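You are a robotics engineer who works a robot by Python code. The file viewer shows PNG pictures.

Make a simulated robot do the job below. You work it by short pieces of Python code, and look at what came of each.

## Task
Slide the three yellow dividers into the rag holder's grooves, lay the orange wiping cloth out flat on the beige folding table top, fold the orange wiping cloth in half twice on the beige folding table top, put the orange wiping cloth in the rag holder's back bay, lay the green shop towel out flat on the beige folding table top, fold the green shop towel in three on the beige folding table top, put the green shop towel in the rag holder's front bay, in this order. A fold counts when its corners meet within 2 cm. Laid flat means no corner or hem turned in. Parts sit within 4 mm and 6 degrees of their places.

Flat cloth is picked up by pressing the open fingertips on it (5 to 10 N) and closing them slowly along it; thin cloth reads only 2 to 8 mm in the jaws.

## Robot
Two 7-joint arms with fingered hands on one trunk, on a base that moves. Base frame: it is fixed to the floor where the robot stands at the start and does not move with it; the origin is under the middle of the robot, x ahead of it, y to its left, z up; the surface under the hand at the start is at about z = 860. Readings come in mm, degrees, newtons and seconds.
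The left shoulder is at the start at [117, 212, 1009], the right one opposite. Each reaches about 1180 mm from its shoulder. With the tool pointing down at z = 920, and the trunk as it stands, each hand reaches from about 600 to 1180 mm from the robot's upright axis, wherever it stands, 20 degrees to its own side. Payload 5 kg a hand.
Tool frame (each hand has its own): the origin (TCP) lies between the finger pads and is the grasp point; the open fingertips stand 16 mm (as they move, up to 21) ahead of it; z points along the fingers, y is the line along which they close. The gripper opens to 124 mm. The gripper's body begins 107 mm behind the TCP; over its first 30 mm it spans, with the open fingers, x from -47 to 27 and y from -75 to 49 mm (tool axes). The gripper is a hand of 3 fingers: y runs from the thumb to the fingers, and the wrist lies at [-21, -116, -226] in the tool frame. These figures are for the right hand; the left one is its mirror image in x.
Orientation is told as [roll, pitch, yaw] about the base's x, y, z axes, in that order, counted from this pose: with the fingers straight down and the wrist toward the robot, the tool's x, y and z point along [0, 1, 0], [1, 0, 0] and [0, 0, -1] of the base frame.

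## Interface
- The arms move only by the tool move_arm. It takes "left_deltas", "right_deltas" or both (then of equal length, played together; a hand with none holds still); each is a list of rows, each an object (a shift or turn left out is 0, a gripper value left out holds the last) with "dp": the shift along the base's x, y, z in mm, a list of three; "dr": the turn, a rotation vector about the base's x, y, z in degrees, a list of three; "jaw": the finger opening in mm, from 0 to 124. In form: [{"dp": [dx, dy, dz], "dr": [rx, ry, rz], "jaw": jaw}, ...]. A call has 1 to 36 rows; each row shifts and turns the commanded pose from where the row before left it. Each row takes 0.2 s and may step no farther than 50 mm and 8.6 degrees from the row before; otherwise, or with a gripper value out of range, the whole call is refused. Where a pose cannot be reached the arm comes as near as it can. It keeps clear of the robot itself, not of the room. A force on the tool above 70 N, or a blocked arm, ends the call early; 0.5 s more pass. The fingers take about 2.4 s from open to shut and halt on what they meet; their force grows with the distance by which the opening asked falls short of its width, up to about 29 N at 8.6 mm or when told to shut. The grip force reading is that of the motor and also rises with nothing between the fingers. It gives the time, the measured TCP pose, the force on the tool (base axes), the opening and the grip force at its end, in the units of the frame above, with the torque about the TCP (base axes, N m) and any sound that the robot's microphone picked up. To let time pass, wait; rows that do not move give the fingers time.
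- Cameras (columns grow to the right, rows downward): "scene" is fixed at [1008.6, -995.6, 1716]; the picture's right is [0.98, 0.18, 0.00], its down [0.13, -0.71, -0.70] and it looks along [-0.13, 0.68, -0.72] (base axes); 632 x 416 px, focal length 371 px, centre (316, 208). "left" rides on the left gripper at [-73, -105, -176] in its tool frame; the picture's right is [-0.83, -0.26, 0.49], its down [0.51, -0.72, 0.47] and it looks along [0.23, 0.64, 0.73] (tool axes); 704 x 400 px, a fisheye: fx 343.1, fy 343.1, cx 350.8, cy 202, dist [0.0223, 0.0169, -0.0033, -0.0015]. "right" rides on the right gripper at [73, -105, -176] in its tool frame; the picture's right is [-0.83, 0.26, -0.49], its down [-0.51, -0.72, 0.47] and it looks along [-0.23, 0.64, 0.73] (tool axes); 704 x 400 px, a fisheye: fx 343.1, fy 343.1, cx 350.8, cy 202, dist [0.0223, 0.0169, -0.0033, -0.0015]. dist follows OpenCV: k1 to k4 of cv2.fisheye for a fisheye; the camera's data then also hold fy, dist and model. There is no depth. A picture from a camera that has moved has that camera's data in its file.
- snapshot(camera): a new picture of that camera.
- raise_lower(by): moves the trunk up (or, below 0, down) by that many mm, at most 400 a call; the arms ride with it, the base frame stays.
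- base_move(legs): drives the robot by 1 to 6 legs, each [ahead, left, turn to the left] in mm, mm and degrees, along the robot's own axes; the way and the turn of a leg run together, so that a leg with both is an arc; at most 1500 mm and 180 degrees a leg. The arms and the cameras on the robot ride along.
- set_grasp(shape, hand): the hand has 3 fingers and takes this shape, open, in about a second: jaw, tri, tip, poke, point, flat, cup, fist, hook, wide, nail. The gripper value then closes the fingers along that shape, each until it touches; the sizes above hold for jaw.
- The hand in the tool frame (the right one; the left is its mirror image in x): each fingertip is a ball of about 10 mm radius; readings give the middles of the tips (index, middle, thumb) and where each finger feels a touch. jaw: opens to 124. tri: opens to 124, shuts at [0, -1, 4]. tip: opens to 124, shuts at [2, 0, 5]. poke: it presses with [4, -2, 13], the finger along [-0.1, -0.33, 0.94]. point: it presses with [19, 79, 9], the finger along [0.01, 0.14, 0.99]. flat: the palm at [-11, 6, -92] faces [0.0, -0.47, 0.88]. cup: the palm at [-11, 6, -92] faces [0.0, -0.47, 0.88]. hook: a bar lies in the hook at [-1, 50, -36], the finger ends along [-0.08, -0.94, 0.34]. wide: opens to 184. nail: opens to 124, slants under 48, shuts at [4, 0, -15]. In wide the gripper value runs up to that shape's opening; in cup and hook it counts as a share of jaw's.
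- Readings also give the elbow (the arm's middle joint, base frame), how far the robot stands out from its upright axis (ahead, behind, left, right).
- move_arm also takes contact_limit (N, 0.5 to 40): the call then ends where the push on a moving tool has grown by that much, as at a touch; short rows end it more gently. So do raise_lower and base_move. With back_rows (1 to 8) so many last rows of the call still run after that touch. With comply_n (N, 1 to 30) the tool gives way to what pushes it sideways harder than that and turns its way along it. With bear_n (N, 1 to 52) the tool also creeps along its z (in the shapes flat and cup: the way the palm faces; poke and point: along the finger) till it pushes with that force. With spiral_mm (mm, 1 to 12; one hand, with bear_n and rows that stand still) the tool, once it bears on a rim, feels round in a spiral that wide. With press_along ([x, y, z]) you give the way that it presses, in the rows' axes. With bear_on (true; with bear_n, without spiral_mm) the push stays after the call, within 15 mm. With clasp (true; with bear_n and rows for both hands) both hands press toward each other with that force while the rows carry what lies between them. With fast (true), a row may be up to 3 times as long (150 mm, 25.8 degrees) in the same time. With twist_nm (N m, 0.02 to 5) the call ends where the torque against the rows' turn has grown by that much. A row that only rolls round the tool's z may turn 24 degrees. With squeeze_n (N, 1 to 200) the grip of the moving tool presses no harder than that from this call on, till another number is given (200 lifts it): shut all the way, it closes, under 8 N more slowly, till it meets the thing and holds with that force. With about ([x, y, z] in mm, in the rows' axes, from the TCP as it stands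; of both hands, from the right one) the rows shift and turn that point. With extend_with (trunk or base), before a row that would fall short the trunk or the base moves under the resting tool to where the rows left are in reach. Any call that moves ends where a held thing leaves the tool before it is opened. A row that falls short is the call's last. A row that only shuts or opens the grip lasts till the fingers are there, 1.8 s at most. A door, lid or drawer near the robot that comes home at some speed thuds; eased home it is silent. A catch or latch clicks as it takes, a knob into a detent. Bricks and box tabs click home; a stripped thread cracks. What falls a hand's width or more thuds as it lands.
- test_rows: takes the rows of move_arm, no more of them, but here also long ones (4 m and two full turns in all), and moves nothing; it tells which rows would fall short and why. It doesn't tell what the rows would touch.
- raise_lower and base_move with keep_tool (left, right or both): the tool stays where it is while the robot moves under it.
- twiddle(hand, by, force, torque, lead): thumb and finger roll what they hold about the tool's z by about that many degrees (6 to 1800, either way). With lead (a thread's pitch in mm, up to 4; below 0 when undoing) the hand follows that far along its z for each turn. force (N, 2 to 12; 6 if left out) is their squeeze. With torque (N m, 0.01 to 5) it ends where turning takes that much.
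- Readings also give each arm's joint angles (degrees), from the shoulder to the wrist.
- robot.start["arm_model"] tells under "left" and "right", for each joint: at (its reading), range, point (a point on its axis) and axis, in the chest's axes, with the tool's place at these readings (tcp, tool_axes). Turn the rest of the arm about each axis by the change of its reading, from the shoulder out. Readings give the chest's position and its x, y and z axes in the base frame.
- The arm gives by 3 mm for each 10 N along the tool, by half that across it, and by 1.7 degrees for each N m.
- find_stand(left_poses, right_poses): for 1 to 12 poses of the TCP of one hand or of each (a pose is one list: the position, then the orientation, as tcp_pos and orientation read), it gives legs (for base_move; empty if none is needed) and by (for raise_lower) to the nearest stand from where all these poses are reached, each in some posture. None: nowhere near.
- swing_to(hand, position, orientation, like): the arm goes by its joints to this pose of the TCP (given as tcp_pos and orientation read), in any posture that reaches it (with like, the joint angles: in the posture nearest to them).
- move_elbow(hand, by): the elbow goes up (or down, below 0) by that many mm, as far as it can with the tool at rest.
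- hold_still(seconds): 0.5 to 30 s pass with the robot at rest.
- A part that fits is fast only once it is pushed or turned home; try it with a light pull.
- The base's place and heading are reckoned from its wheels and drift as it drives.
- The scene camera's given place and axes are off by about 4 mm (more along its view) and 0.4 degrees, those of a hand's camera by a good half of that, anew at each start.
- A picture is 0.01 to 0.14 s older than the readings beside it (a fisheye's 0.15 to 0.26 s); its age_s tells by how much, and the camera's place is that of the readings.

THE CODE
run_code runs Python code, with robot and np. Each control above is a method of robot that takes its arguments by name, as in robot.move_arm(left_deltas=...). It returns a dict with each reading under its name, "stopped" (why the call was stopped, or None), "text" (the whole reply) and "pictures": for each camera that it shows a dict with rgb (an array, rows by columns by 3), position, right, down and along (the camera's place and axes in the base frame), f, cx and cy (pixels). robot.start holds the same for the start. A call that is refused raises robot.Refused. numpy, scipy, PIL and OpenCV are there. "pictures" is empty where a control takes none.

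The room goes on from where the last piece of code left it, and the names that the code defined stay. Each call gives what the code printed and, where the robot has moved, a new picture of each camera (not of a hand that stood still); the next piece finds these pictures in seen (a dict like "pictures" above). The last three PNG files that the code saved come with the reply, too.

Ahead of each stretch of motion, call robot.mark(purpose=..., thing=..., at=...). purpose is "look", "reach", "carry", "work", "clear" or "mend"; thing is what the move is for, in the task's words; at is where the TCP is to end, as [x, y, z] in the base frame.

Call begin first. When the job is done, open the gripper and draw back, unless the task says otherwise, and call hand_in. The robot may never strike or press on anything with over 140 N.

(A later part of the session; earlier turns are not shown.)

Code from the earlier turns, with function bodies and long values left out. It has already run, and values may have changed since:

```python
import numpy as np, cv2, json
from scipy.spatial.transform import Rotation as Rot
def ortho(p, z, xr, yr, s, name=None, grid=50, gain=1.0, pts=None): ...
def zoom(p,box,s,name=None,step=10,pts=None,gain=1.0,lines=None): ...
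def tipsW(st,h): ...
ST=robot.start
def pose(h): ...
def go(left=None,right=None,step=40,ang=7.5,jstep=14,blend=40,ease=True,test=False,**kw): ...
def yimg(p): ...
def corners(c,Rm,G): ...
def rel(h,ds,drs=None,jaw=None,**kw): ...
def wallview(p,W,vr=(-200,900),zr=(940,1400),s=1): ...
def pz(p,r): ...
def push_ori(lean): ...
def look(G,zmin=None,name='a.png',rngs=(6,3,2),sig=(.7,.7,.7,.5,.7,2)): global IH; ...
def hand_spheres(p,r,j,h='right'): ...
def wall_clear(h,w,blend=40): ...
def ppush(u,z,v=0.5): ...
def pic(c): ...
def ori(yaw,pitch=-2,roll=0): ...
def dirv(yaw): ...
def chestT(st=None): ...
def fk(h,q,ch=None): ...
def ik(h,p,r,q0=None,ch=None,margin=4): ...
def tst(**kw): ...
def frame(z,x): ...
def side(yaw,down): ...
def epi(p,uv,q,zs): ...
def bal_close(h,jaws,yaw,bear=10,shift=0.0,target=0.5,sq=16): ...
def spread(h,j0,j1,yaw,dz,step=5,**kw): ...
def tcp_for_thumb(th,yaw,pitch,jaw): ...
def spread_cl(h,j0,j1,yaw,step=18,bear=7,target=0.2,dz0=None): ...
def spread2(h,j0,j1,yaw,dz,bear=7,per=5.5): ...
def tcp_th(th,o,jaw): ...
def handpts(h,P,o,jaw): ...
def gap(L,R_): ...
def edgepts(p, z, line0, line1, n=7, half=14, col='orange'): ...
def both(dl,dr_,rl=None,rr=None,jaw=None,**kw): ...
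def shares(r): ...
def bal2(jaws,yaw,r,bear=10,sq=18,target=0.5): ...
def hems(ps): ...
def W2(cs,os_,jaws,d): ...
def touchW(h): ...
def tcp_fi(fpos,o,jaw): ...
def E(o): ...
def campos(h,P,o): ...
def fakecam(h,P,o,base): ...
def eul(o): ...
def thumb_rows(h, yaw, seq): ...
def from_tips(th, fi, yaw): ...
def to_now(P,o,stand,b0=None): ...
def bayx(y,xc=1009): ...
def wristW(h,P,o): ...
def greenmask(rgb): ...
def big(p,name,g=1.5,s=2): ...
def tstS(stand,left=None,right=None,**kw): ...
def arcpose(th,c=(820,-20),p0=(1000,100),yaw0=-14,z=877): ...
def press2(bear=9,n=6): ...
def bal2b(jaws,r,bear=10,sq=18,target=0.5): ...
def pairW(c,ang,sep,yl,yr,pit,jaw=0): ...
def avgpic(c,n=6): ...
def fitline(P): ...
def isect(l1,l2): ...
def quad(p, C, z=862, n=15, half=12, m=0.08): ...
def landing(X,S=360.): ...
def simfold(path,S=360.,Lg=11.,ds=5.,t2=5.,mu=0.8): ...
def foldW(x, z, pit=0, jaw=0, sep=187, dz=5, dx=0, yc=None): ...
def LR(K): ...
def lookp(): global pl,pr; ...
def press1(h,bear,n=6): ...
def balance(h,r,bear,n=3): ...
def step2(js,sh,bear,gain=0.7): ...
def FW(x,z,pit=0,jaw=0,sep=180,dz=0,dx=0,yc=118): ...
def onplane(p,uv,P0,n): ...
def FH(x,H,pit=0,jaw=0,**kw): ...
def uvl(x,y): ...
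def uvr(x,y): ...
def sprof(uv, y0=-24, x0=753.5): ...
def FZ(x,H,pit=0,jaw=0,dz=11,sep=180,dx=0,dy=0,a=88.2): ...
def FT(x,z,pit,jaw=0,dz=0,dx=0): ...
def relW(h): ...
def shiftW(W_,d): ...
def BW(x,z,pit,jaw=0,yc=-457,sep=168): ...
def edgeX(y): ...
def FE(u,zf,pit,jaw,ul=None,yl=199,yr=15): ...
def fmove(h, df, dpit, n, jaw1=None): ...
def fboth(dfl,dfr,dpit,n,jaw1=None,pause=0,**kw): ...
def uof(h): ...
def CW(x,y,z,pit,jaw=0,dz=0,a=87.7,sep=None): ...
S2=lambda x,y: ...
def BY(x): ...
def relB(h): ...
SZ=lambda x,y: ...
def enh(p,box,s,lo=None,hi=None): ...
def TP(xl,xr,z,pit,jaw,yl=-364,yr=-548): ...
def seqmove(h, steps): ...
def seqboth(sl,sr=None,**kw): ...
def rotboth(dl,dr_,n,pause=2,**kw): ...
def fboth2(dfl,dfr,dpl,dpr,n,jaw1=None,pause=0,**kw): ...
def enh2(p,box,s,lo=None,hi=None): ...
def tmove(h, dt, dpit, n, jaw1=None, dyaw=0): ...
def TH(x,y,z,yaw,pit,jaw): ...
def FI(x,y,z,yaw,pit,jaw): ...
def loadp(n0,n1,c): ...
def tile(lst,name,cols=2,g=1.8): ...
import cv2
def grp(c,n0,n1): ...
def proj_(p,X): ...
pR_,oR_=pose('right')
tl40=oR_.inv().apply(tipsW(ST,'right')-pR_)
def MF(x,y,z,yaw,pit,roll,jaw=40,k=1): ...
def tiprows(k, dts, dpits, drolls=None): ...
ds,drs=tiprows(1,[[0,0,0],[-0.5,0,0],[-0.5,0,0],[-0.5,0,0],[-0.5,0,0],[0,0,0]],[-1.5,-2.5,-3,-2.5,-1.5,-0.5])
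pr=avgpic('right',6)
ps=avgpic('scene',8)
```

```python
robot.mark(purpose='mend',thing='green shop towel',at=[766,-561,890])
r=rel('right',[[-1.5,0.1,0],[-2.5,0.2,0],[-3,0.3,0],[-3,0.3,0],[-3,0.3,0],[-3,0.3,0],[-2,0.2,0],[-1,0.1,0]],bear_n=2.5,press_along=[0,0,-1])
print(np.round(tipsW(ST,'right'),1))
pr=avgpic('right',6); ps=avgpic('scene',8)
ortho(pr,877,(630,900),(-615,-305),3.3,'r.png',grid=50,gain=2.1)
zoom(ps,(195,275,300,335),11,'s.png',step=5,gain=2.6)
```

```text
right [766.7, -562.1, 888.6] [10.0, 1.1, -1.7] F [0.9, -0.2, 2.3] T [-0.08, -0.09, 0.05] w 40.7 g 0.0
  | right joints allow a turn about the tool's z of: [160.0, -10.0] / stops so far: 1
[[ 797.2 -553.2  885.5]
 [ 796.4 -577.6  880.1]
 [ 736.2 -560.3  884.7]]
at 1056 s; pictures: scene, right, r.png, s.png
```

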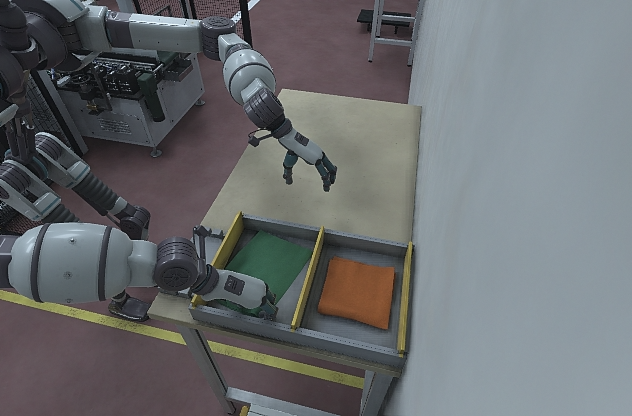

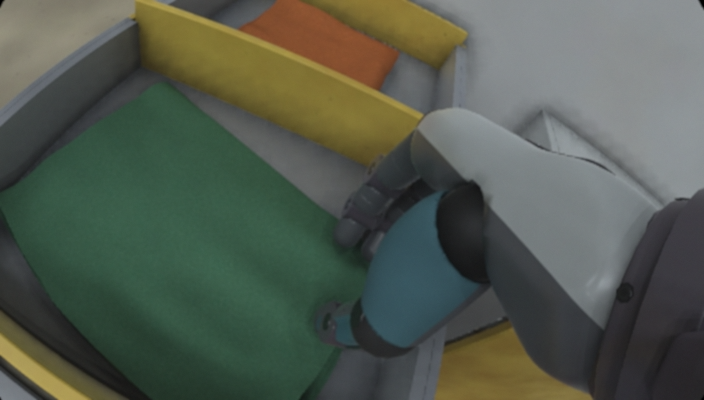

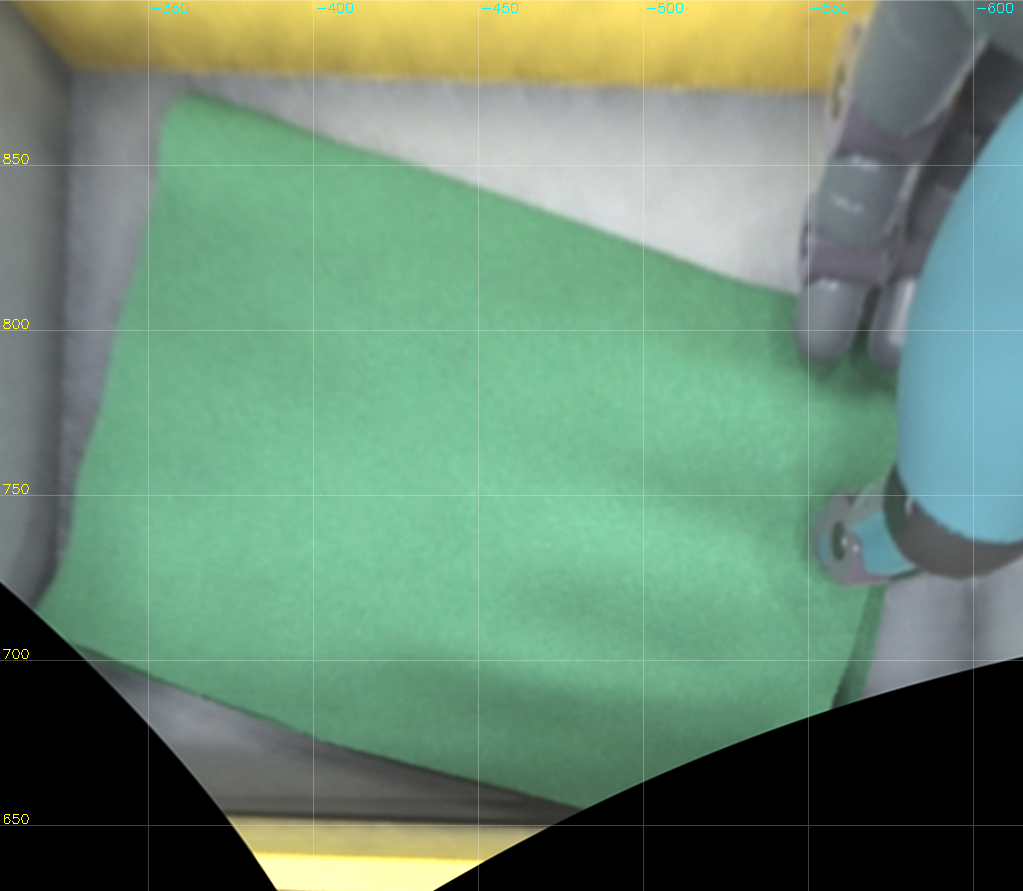

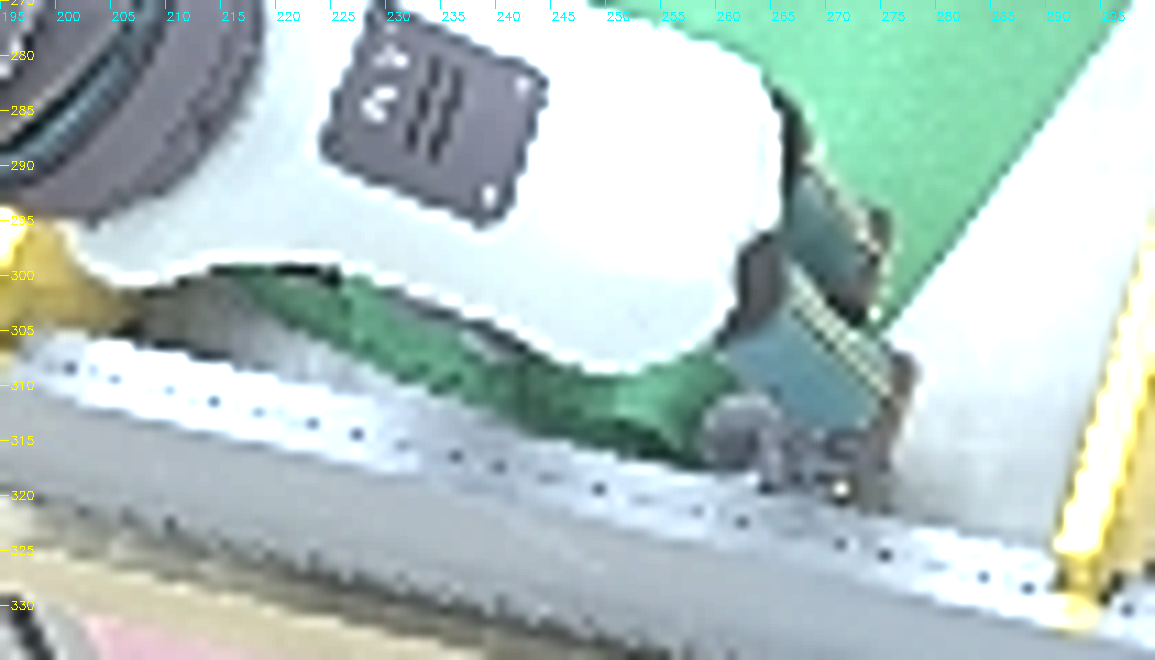

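```python
robot.mark(purpose='mend',thing='green shop towel',at=[800,-572,890])
ds,drs=tiprows(1,[[0,0,0]]*3,[-1.2,-1.5,-1.0])
r=rel('right',ds,drs,bear_n=3.5,press_along=[0,0,-1])
print(np.round(tipsW(ST,'right'),1))
ds,drs=tiprows(2,[[0,0,0],[0.5,0,0],[1.5,-0.5,0],[3,-1,0],[4,-1.2,0],[5,-1.5,0],[5,-1.5,0],[5,-1.5,0],[4,-1.2,0],[3,-1,0],[2,-0.6,0]],[-2,-3,-2.5,-1,0,0,0,0,0,0,0])
r=rel('right',ds,drs,bear_n=3.5,press_along=[0,0,-1])
print(np.round(tipsW(ST,'right'),1))
pr=avgpic('right',6); ps=avgpic('scene',8)
ortho(pr,877,(630,900),(-615,-305),3.3,'r.png',grid=50,gain=2.1)
zoom(ps,(195,215,325,335),9,'s.png',step=10,gain=2.3)
```

```text
right [765.4, -562.3, 887.5] [9.7, -2.2, -1.8] F [1.0, 1.2, 2.9] T [-0.04, 0.06, -0.02] w 40.5 g 0.0
  | right joints allow a turn about the tool's z of: [180.0, -10.0] / stops so far: 1
[[ 796.1 -553.5  886.1]
 [ 795.1 -577.3  881.3]
 [ 735.8 -560.5  882.6]]
right [798.6, -572.8, 892.5] [9.9, -10.7, -1.7] F [-0.8, 0.9, 2.3] T [-0.01, 0.16, -0.04] w 41.0 g 0.0
  | right joints allow a turn about the tool's z of: [180.0, 0.0] / stops so far: 1
[[ 829.1 -563.9  895.6]
 [ 829.4 -589.2  890.2]
 [ 768.5 -571.3  884.1]]
at 1059 s; pictures: scene, right, r.png, s.png
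```

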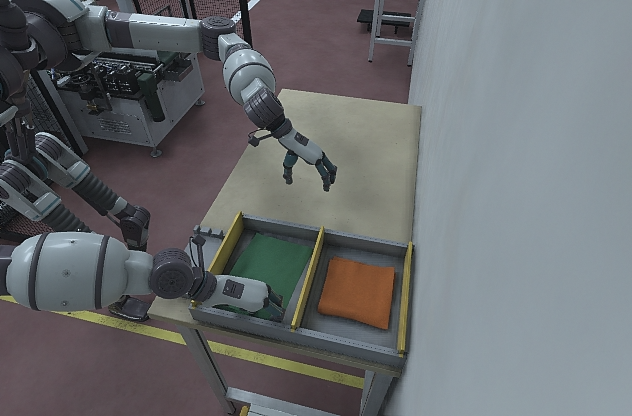

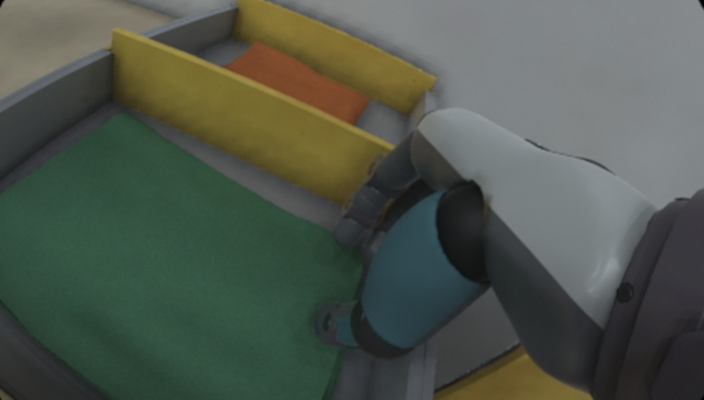

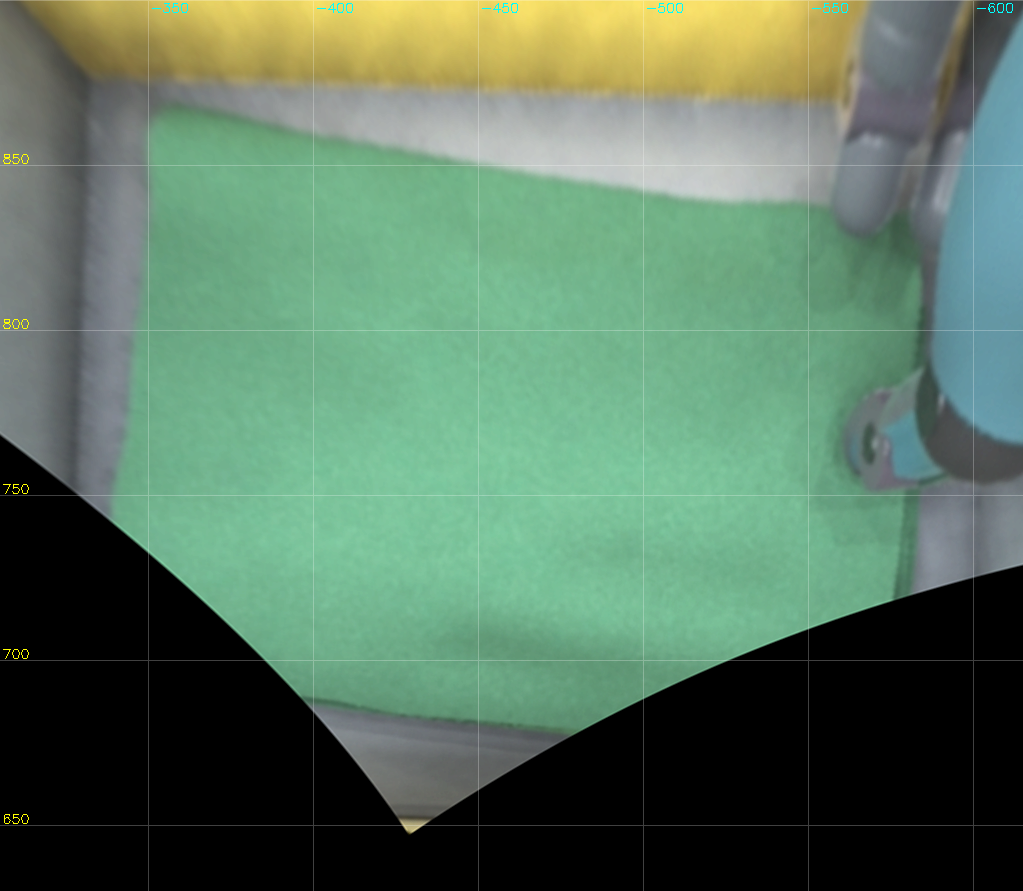

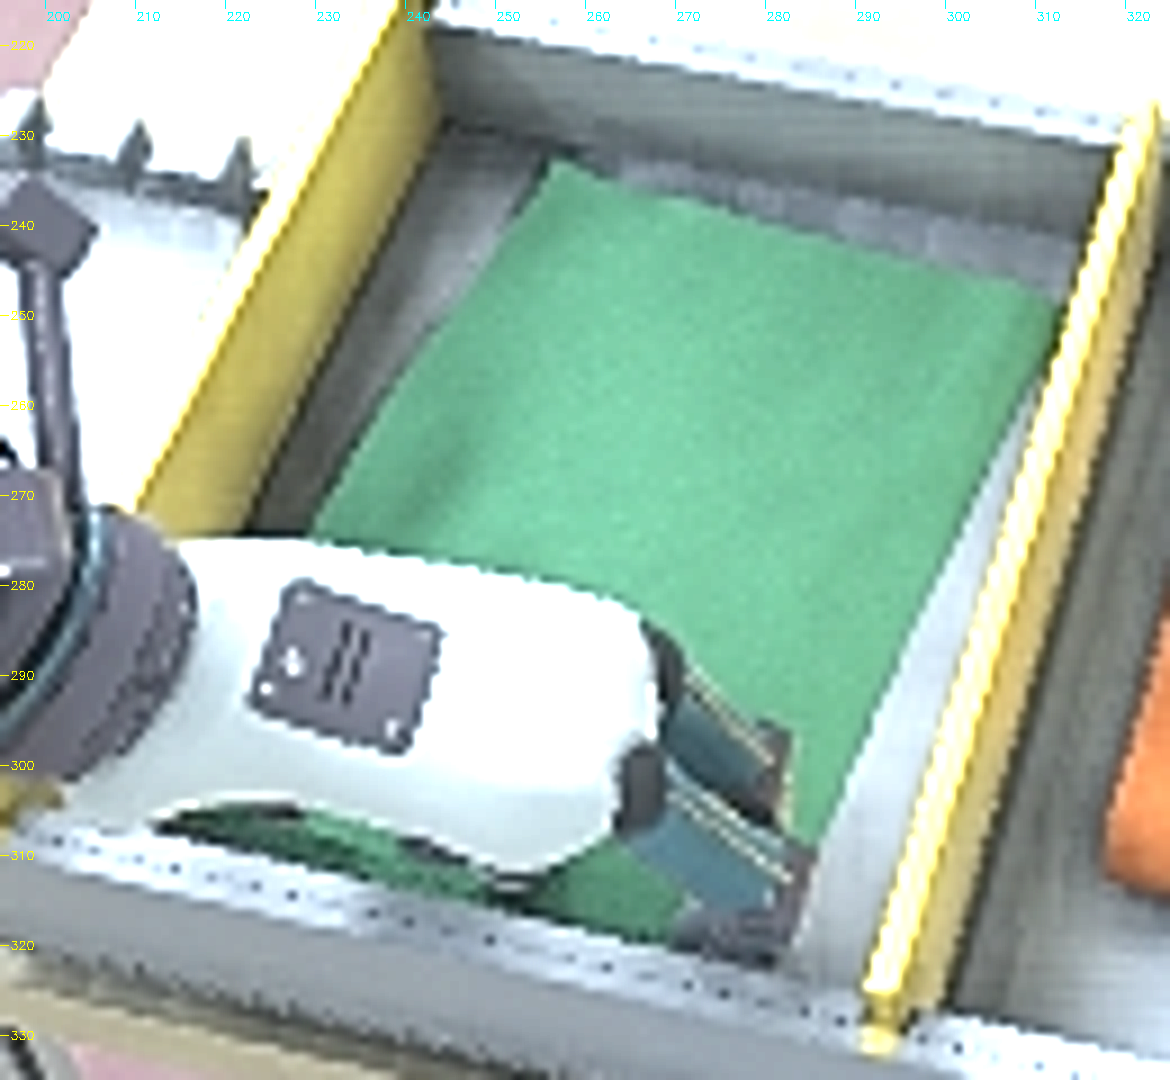

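```python
robot.mark(purpose='clear',thing='green shop towel',at=[790,-720,975])
p0_,o0_=pose('right')
r=go(right=[(p0_+[0,0,12],o0_,40),(p0_+[0,-2,72],ori(-2,-6,9),40),(np.array([788,-715,972.]),ori(-2,4,4),40)],step=26,blend=22)
pr=avgpic('right',10); ps=avgpic('scene',10); pl=avgpic('left',10)
print(pr['position'])
ortho(pr,871,(630,870),(-615,-500),5.2,'r.png',grid=20,gain=2.3)
ortho(pl,873,(670,900),(-400,-305),5.2,'l.png',grid=20,gain=2.4)
zoom(ps,(195,215,325,330),9,'s.png',step=10,gain=2.2)
```

```text
right [787.5, -714.9, 969.2] [4.0, 3.6, -2.0] F [0.8, -0.3, -0.6] T [0.0, 0.01, 0.0] w 41.0 g 0.1
  | right joints allow a turn about the tool's z of: [130.0, 0.0] / stops so far: 1
[ 694.4 -653.1 1158. ]
at 1062 s; pictures: scene, right, r.png, l.png, s.png
```

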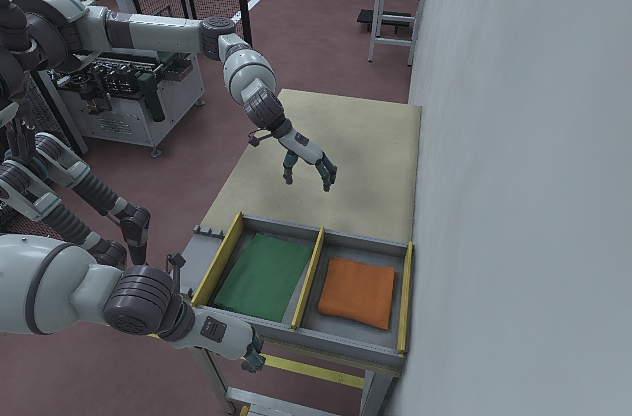

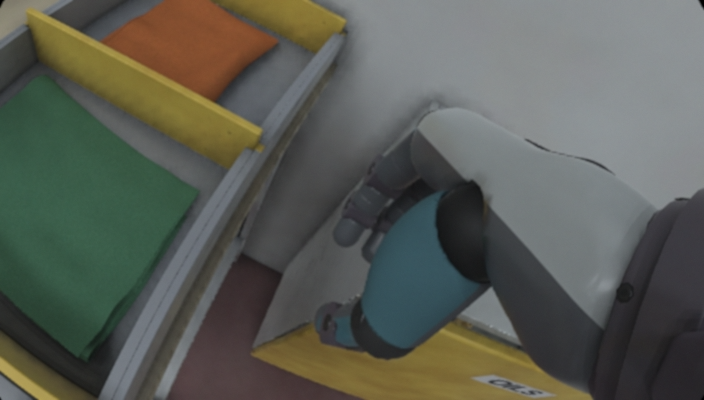

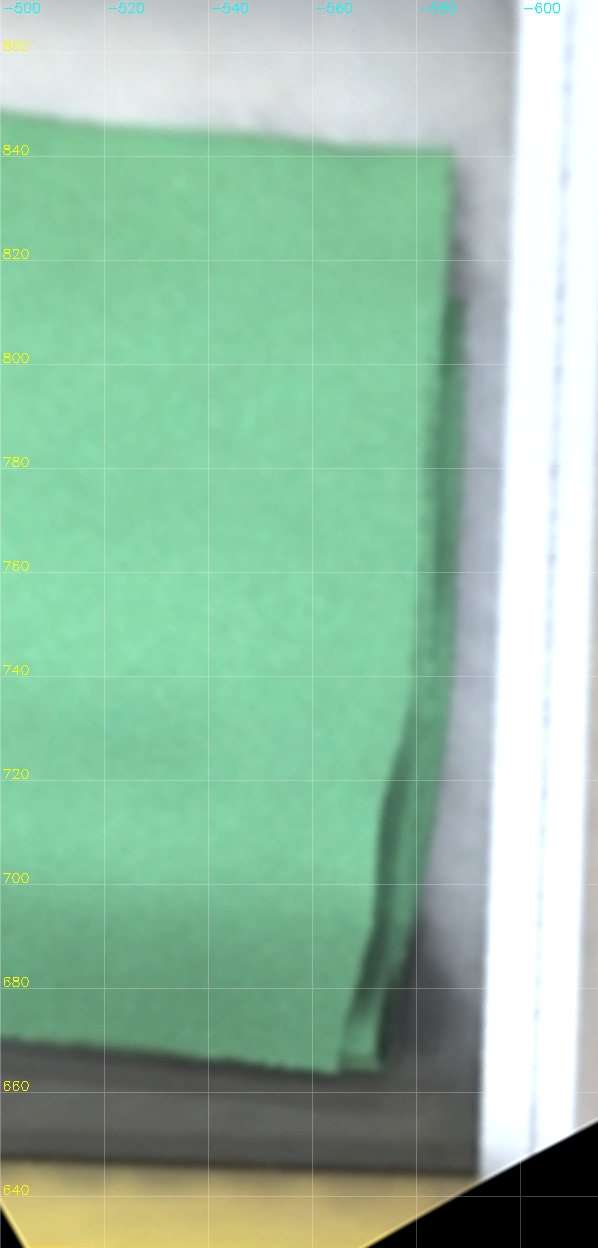

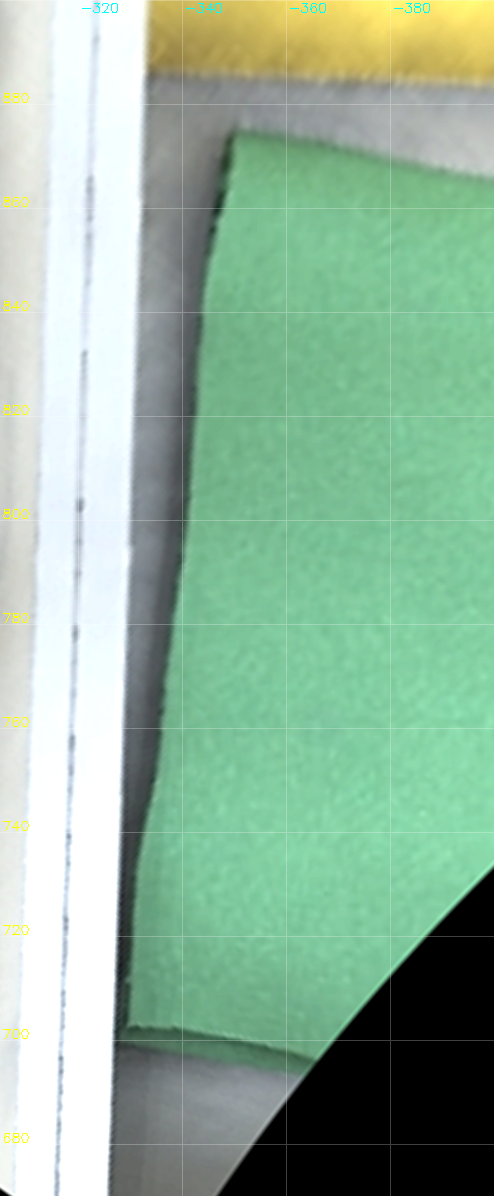

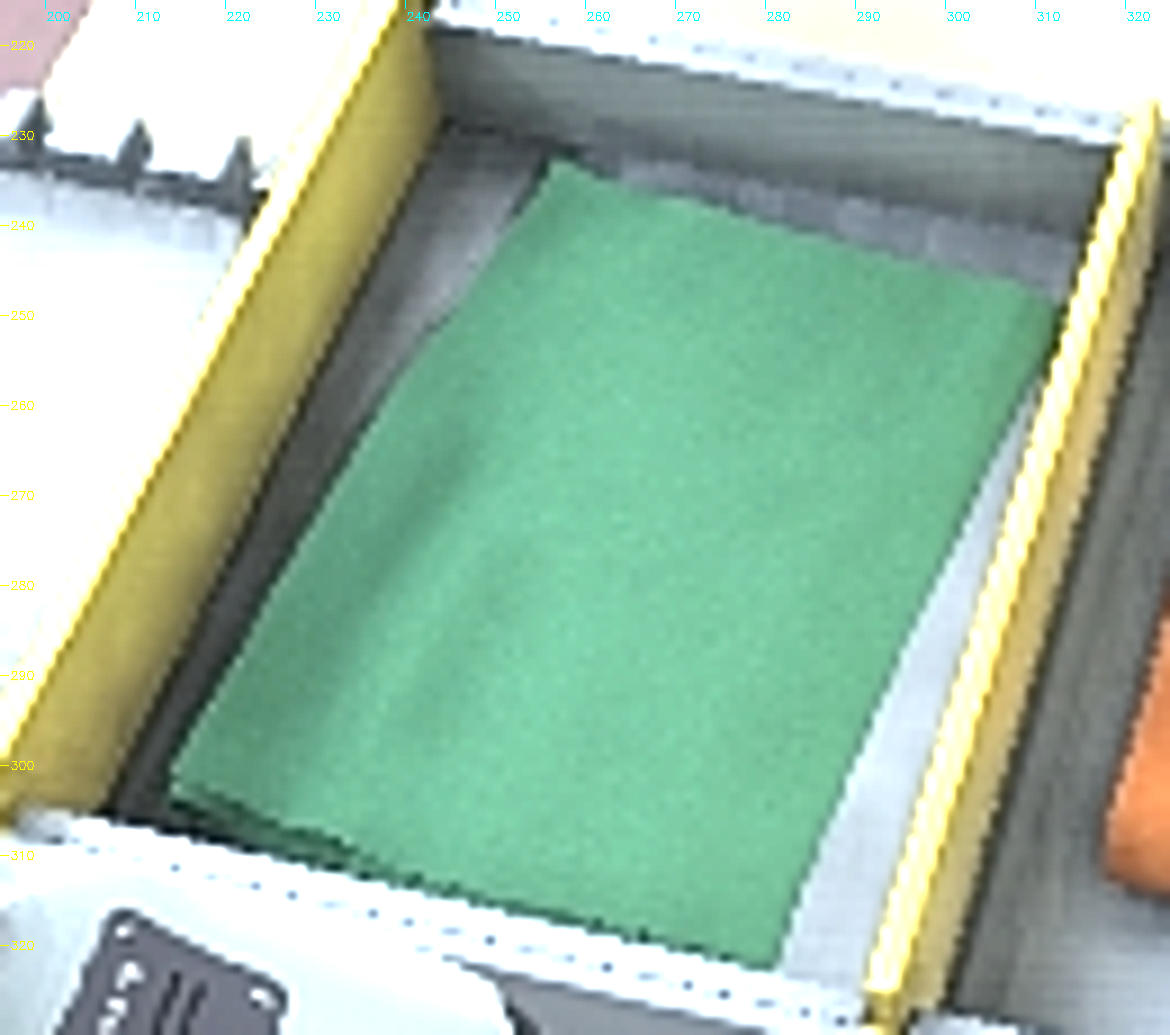

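```python
prS=pr; psS=ps; plS=pl
def along_ray(p,X,zs,q):
    c=np.array(p['position']); X=np.array(X,float)
    for z in zs:
        Y=c+(X-c)*(z-c[2])/(X[2]-c[2]); print('  ',np.round(Y,1),np.round(proj_(q,Y),1))
print('hem corner'); along_ray(pr,[663.7,-565.3,871],(871,877,883,889,895,901),ps)
print('near fold'); along_ray(pr,[664.3,-574,871],(871,877,883,889,895,901),ps)
print('apex'); along_ray(pr,[841.3,-587.5,871],(871,875,879,883),ps)
zoom(ps,(205,290,255,322),24,'s.png',step=2,gain=3.2)
ortho(pr,871,(650,760),(-600,-545),11,'r.png',grid=10,gain=3.4)
```

```text
hem corner
   [ 663.7 -565.3  871. ] [214.2 302.7]
   [ 664.3 -567.1  877. ] [213.7 302.2]
   [ 665. -569.  883.] [213.2 301.6]
   [ 665.6 -570.8  889. ] [212.7 301.1]
   [ 666.3 -572.6  895. ] [212.1 300.5]
   [ 666.9 -574.5  901. ] [211.6 300. ]
near fold
   [ 664.3 -574.   871. ] [213.1 305.8]
   [ 664.9 -575.7  877. ] [212.6 305.2]
   [ 665.6 -577.3  883. ] [212.1 304.6]
   [ 666.2 -579.   889. ] [211.6 304. ]
   [ 666.8 -580.6  895. ] [211.1 303.4]
   [ 667.4 -582.3  901. ] [210.6 302.8]
apex
   [ 841.3 -587.5  871. ] [280.1 323.1]
   [ 839.3 -588.4  875. ] [279.1 322.5]
   [ 837.2 -589.3  879. ] [278.  321.9]
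   [ 835.2 -590.2  883. ] [277.  321.3]
at 1062 s; pictures: s.png, r.png
```

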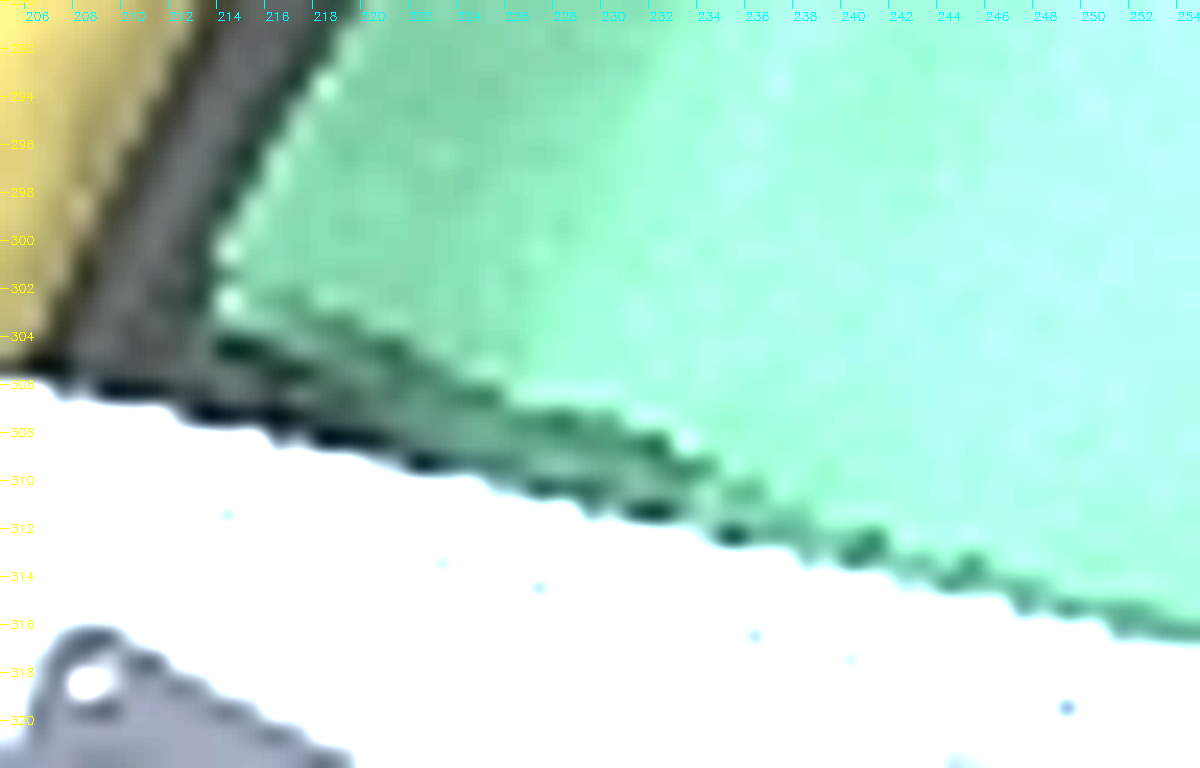

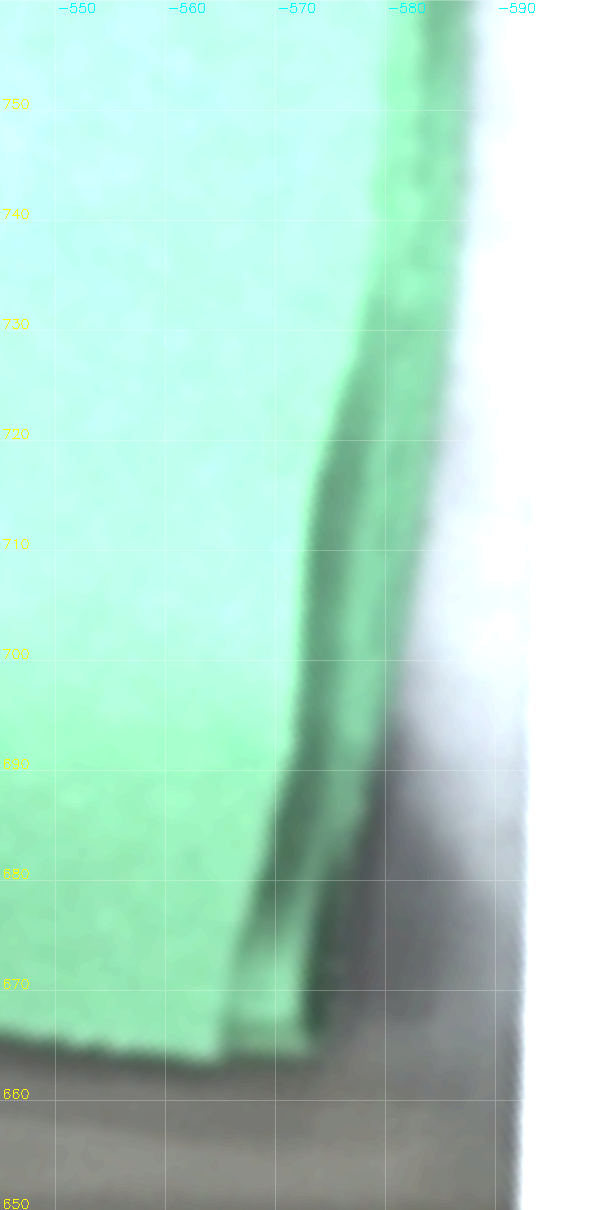

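```python
from scipy import ndimage as ndi
def sample(p,XY,z):
    XY=np.asarray(XY,float); P=np.c_[XY,np.full(len(XY),z)]-np.array(p['position'])
    v=np.stack([P@p['right'],P@p['down'],P@p['along']],1)
    if p.get('dist') is not None:
        uv,_=cv2.fisheye.projectPoints(v.reshape(-1,1,3),np.zeros(3),np.zeros(3),np.array([[p['f'],0,p['cx']],[0,p.get('fy',p['f']),p['cy']],[0,0,1]]),np.array(p['dist'],float)); uv=uv.reshape(-1,2)
    else: uv=np.c_[p['cx']+p['f']*v[:,0]/v[:,2],p['cy']+p['f']*v[:,1]/v[:,2]]
    im=p['rgb'].astype(float)
    return np.stack([ndi.map_coordinates(im[...,k],[uv[:,1]-0.5,uv[:,0]-0.5],order=1,cval=np.nan) for k in range(3)],1)
def edge_x(p,y,x0,x1,z=871):
    xs=np.arange(x0,x1,0.25*np.sign(x1-x0)); g=0
    for dy in (-4,-2,0,2,4):
        c=sample(p,np.c_[xs,np.full(len(xs),y+dy)],z); g=g+c[:,1]-c[:,0]
    if np.isnan(g).any(): return np.nan
    lo=np.median(g[:12]); hi=np.median(g[-20:]); i=np.argmax(g>(lo+hi)/2); return xs[i]
for y in range(-345,-570,-20):
    e0=700-(-345-y)*0.16
    a=edge_x(prS,y,e0-16,e0+14); b=edge_x(psS,y,e0-22,e0+12); c=edge_x(plS,y,e0-16,e0+14)
    f0=873-(-345-y)*0.14
    a2=edge_x(prS,y,f0+10,f0-16); b2=edge_x(psS,y,f0+8,f0-18)
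    h=(a-b)/((1003-a)/845-(694-a)/287); h2=(a2-b2)/((1003-a2)/845-(694-a2)/287)
    print(y,'near',np.round([a,b,c],1),'h',round(h+2.5,1),' far',np.round([a2,b2],1),'h',round(h2+2.5,1))
ortho(psS,871,(630,900),(-615,-305),3.3,'s.png',grid=50,gain=2.3)
ortho(prS,871,(630,900),(-615,-305),3.3,'r.png',grid=50,gain=2.3)
ortho(plS,871,(810,890),(-380,-325),13,'l.png',grid=10,gain=3.0)
```

```text
-345 near [  nan 698.  697.5] h nan  far [870.  871.5] h 0.6
-365 near [  nan 693.6   nan] h nan  far [871.7 873. ] h 0.9
-385 near [  nan 689.1   nan] h nan  far [867.4 870.2] h -1.1
-405 near [  nan 683.4   nan] h nan  far [863.8 866.8] h -1.5
-425 near [  nan 678.4   nan] h nan  far [860.8 863.8] h -1.5
-445 near [  nan 675.5   nan] h nan  far [857.2 861.2] h -2.9
-465 near [  nan 672.8   nan] h nan  far [854.2 858. ] h -2.6
-485 near [  nan 670.1   nan] h nan  far [850.9 854.6] h -2.7
-505 near [670.4 667.4   nan] h 12.1  far [847.8 851.8] h -3.1
-525 near [668.4 665.4   nan] h 12.3  far [845.6 849. ] h -2.4
-545 near [666.2 662.    nan] h 16.6  far [844.2 846. ] h 0.0
-565 near [664.  661.6   nan] h 10.9  far [842. 844.] h -0.3
at 1062 s; pictures: s.png, r.png, l.png
```

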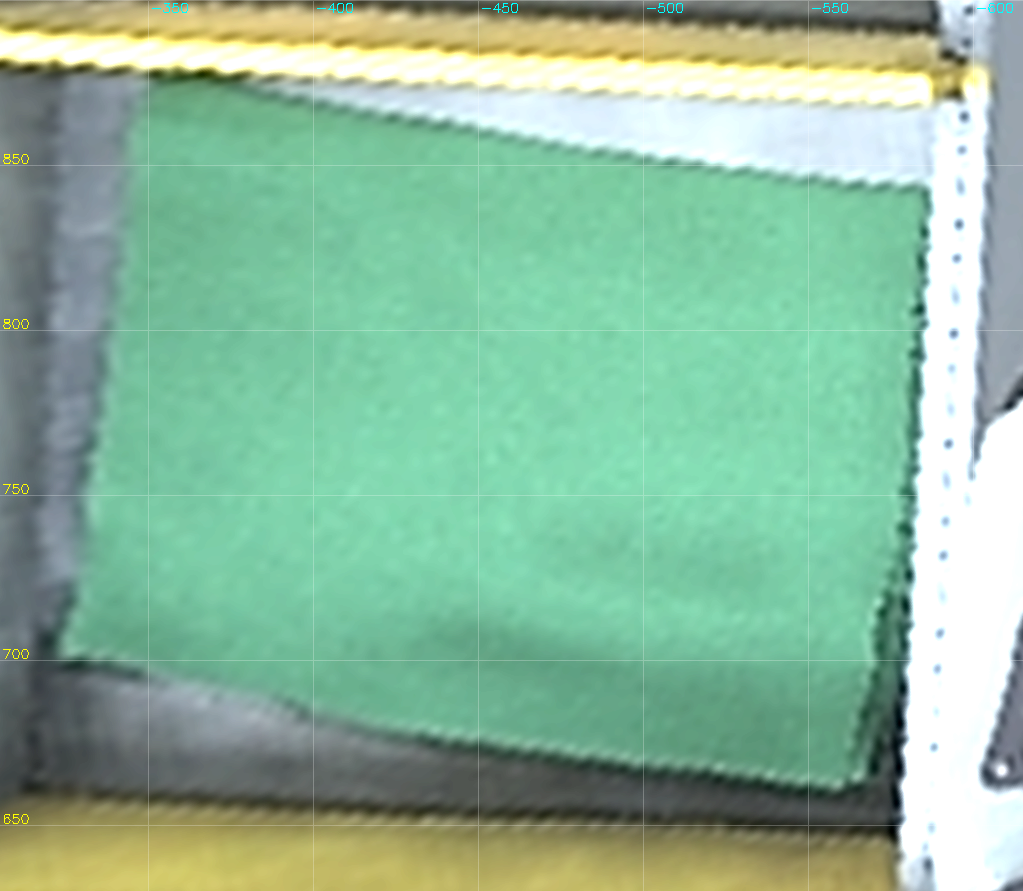

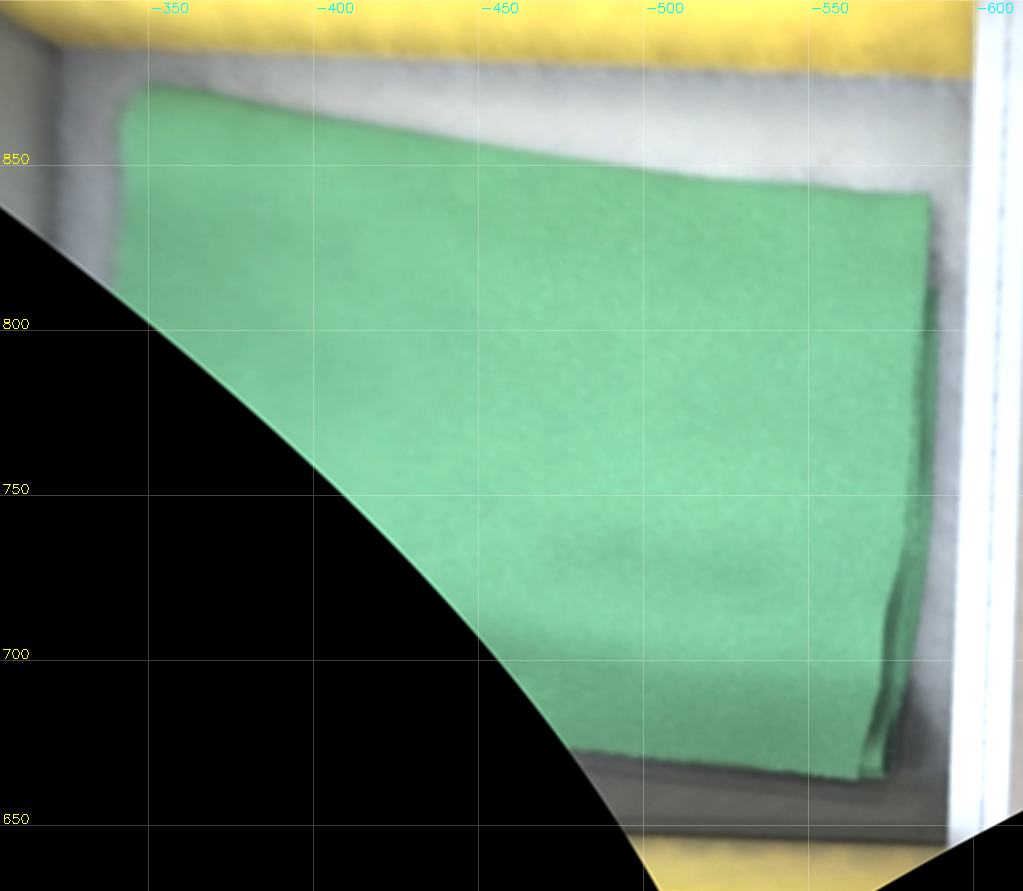

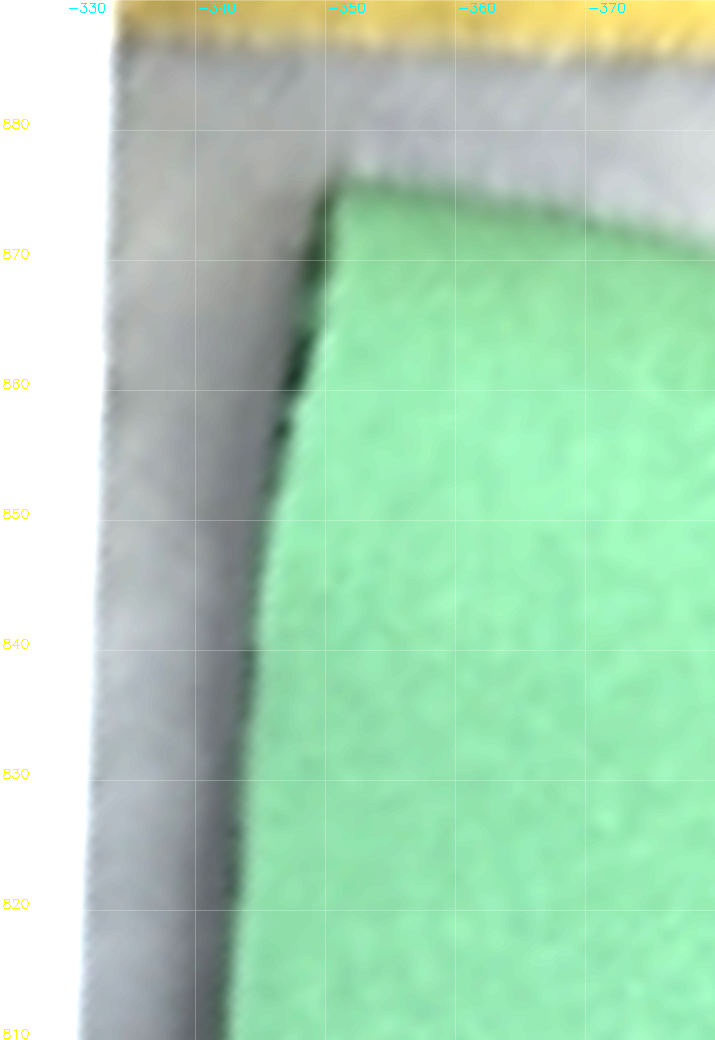

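```python
robot.mark(purpose='look',thing='green shop towel',at=[690,-265,975])
r=go(left=[(np.array([690,-265,975.]),ori(-2,-2),96)],step=32)
pl=avgpic('left',10); print(pl['position'])
big(pl,'a.png',2.2,2)
ortho(pl,869,(650,780),(-600,-310),4.8,'l.png',grid=20,gain=3.0)
```

```text
left [689.5, -264.1, 974.0] [0.2, -2.1, -1.8] F [-0.3, 0.3, -0.2] T [-0.01, -0.01, -0.03] w 96.0 g 0.1
  | left joints allow a turn about the tool's z of: [220.0, -110.0] / stops so far: 1
[ 579.5 -333.7 1143.5]
at 1064 s; pictures: scene, left, a.png, l.png
```

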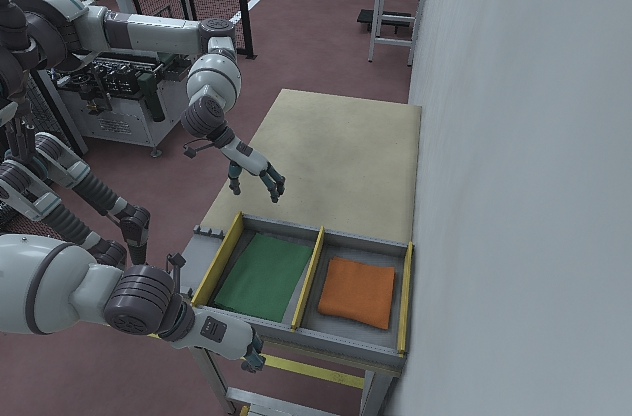

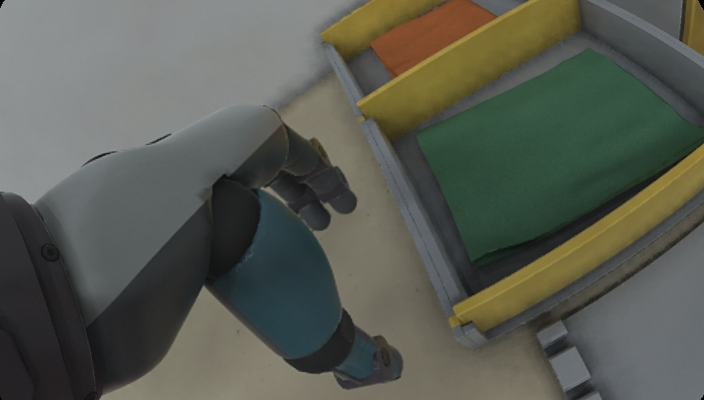

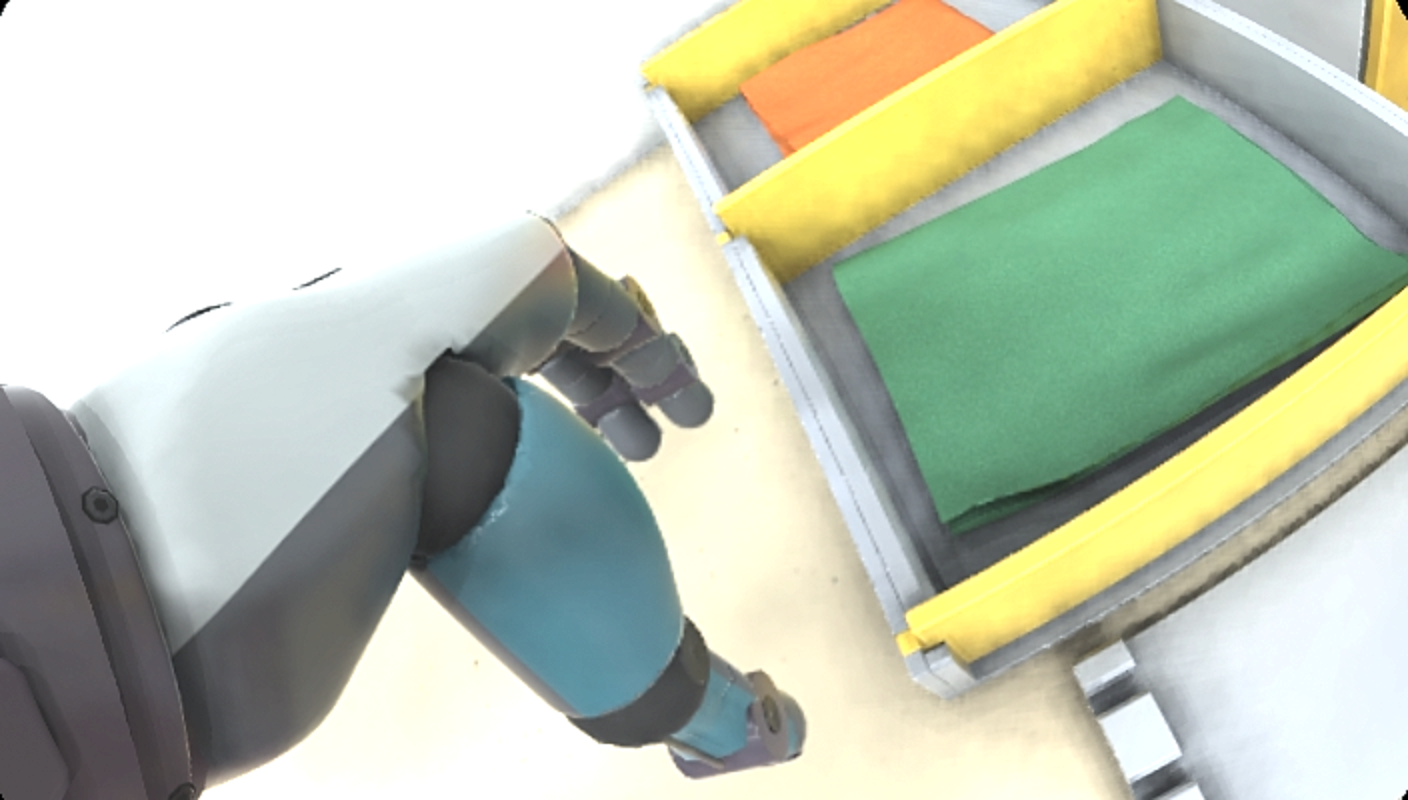

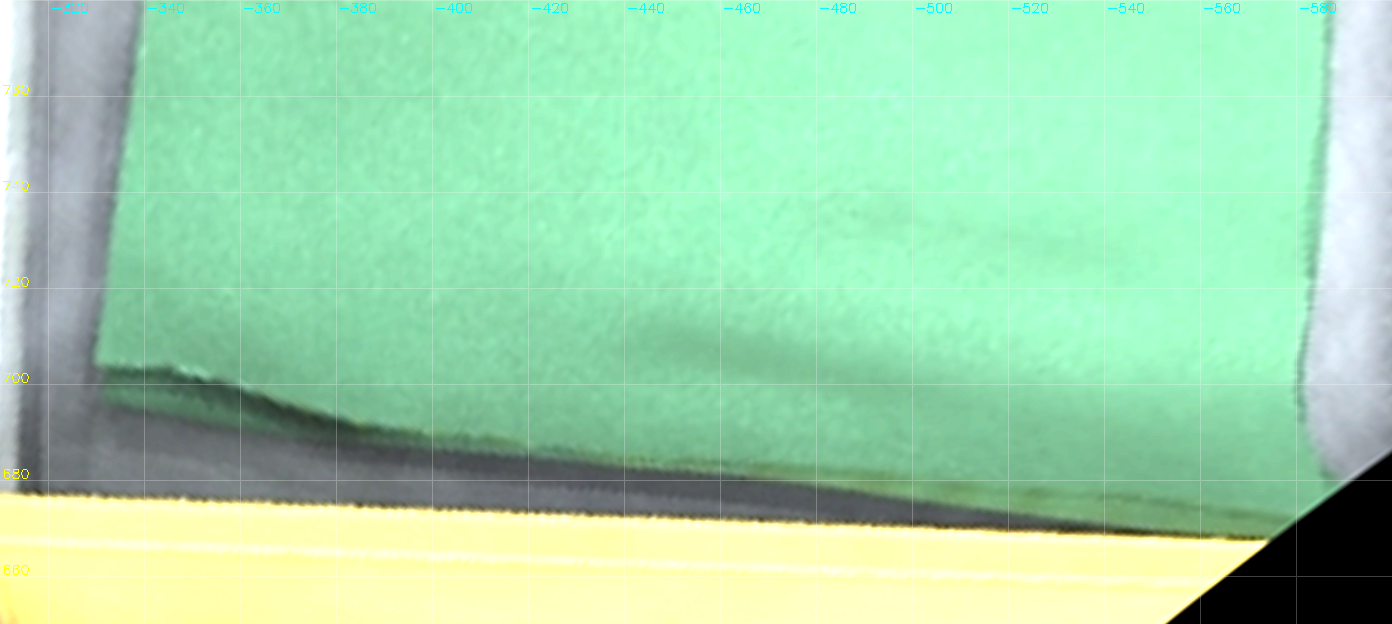

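```python
tl124=np.array([[71,9,-4],[72,-16,-5],[-72,0,-2.]])
def MW(x,y,z,yaw,pit,roll,k=1):
    o=ori(yaw,pit,roll); return (np.array([x,y,z],float)-o.apply(tl124[k]),o,124)
w=MW(806,-572,893,4,12,0); print(np.round(w[0]+w[1].apply(tl124),1))
Wr=[MW(835,-620,972,1,8,2)[:2]+(110,),MW(808,-572,955,4,12,0),MW(807,-572,940,4,12,0)]
Wl=[(np.array([700,-335,975.]),ori(-12,-2),96)]
r=tst(right=Wr+[MW(806,-572,882,4,12,0),MW(833,-574,882,4,12,0),MW(700,-578,900,4,-4,0,2),MW(675,-576,882,4,-4,0,2)],left=Wl)
```

```text
[[ 803.5 -547.1  894.2]
 [ 806.  -572.   893. ]
 [ 665.  -565.8  925.9]]
Traceback (most recent call last):
  File "code464", line 7, in <module>
    r=tst(right=Wr+[MW(806,-572,882,4,12,0),MW(833,-574,882,4,12,0),MW(700,-578,900,4,-4,0,2),MW(675,-576,882,4,-4,0,2)],left=Wl)
  File "code58", line 22, in tst
    rows=plan(**kw); r=robot.test_rows(**{a:b[:36] for a,b in rows.items()}); print(len(next(iter(rows.values()))),'rows:',r['text'].split('\n')[0][:260]); return r
  File "code9", line 62, in plan
    return mkrows(paths,step,ang,jstep,ease)
  File "code9", line 31, in mkrows
    c=np.maximum(c,np.maximum.reduce([np.linalg.norm(np.diff(P,axis=0),axis=1)/step,np.degrees((Rr[1:]*Rr[:-1].inv()).magnitude())/ang,np.abs(np.diff(J))/jstep]))
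ValueError: operands could not be broadcast together with shapes (200,) (1400,)
at 1064 s; pictures: none, as the robot has not moved
```

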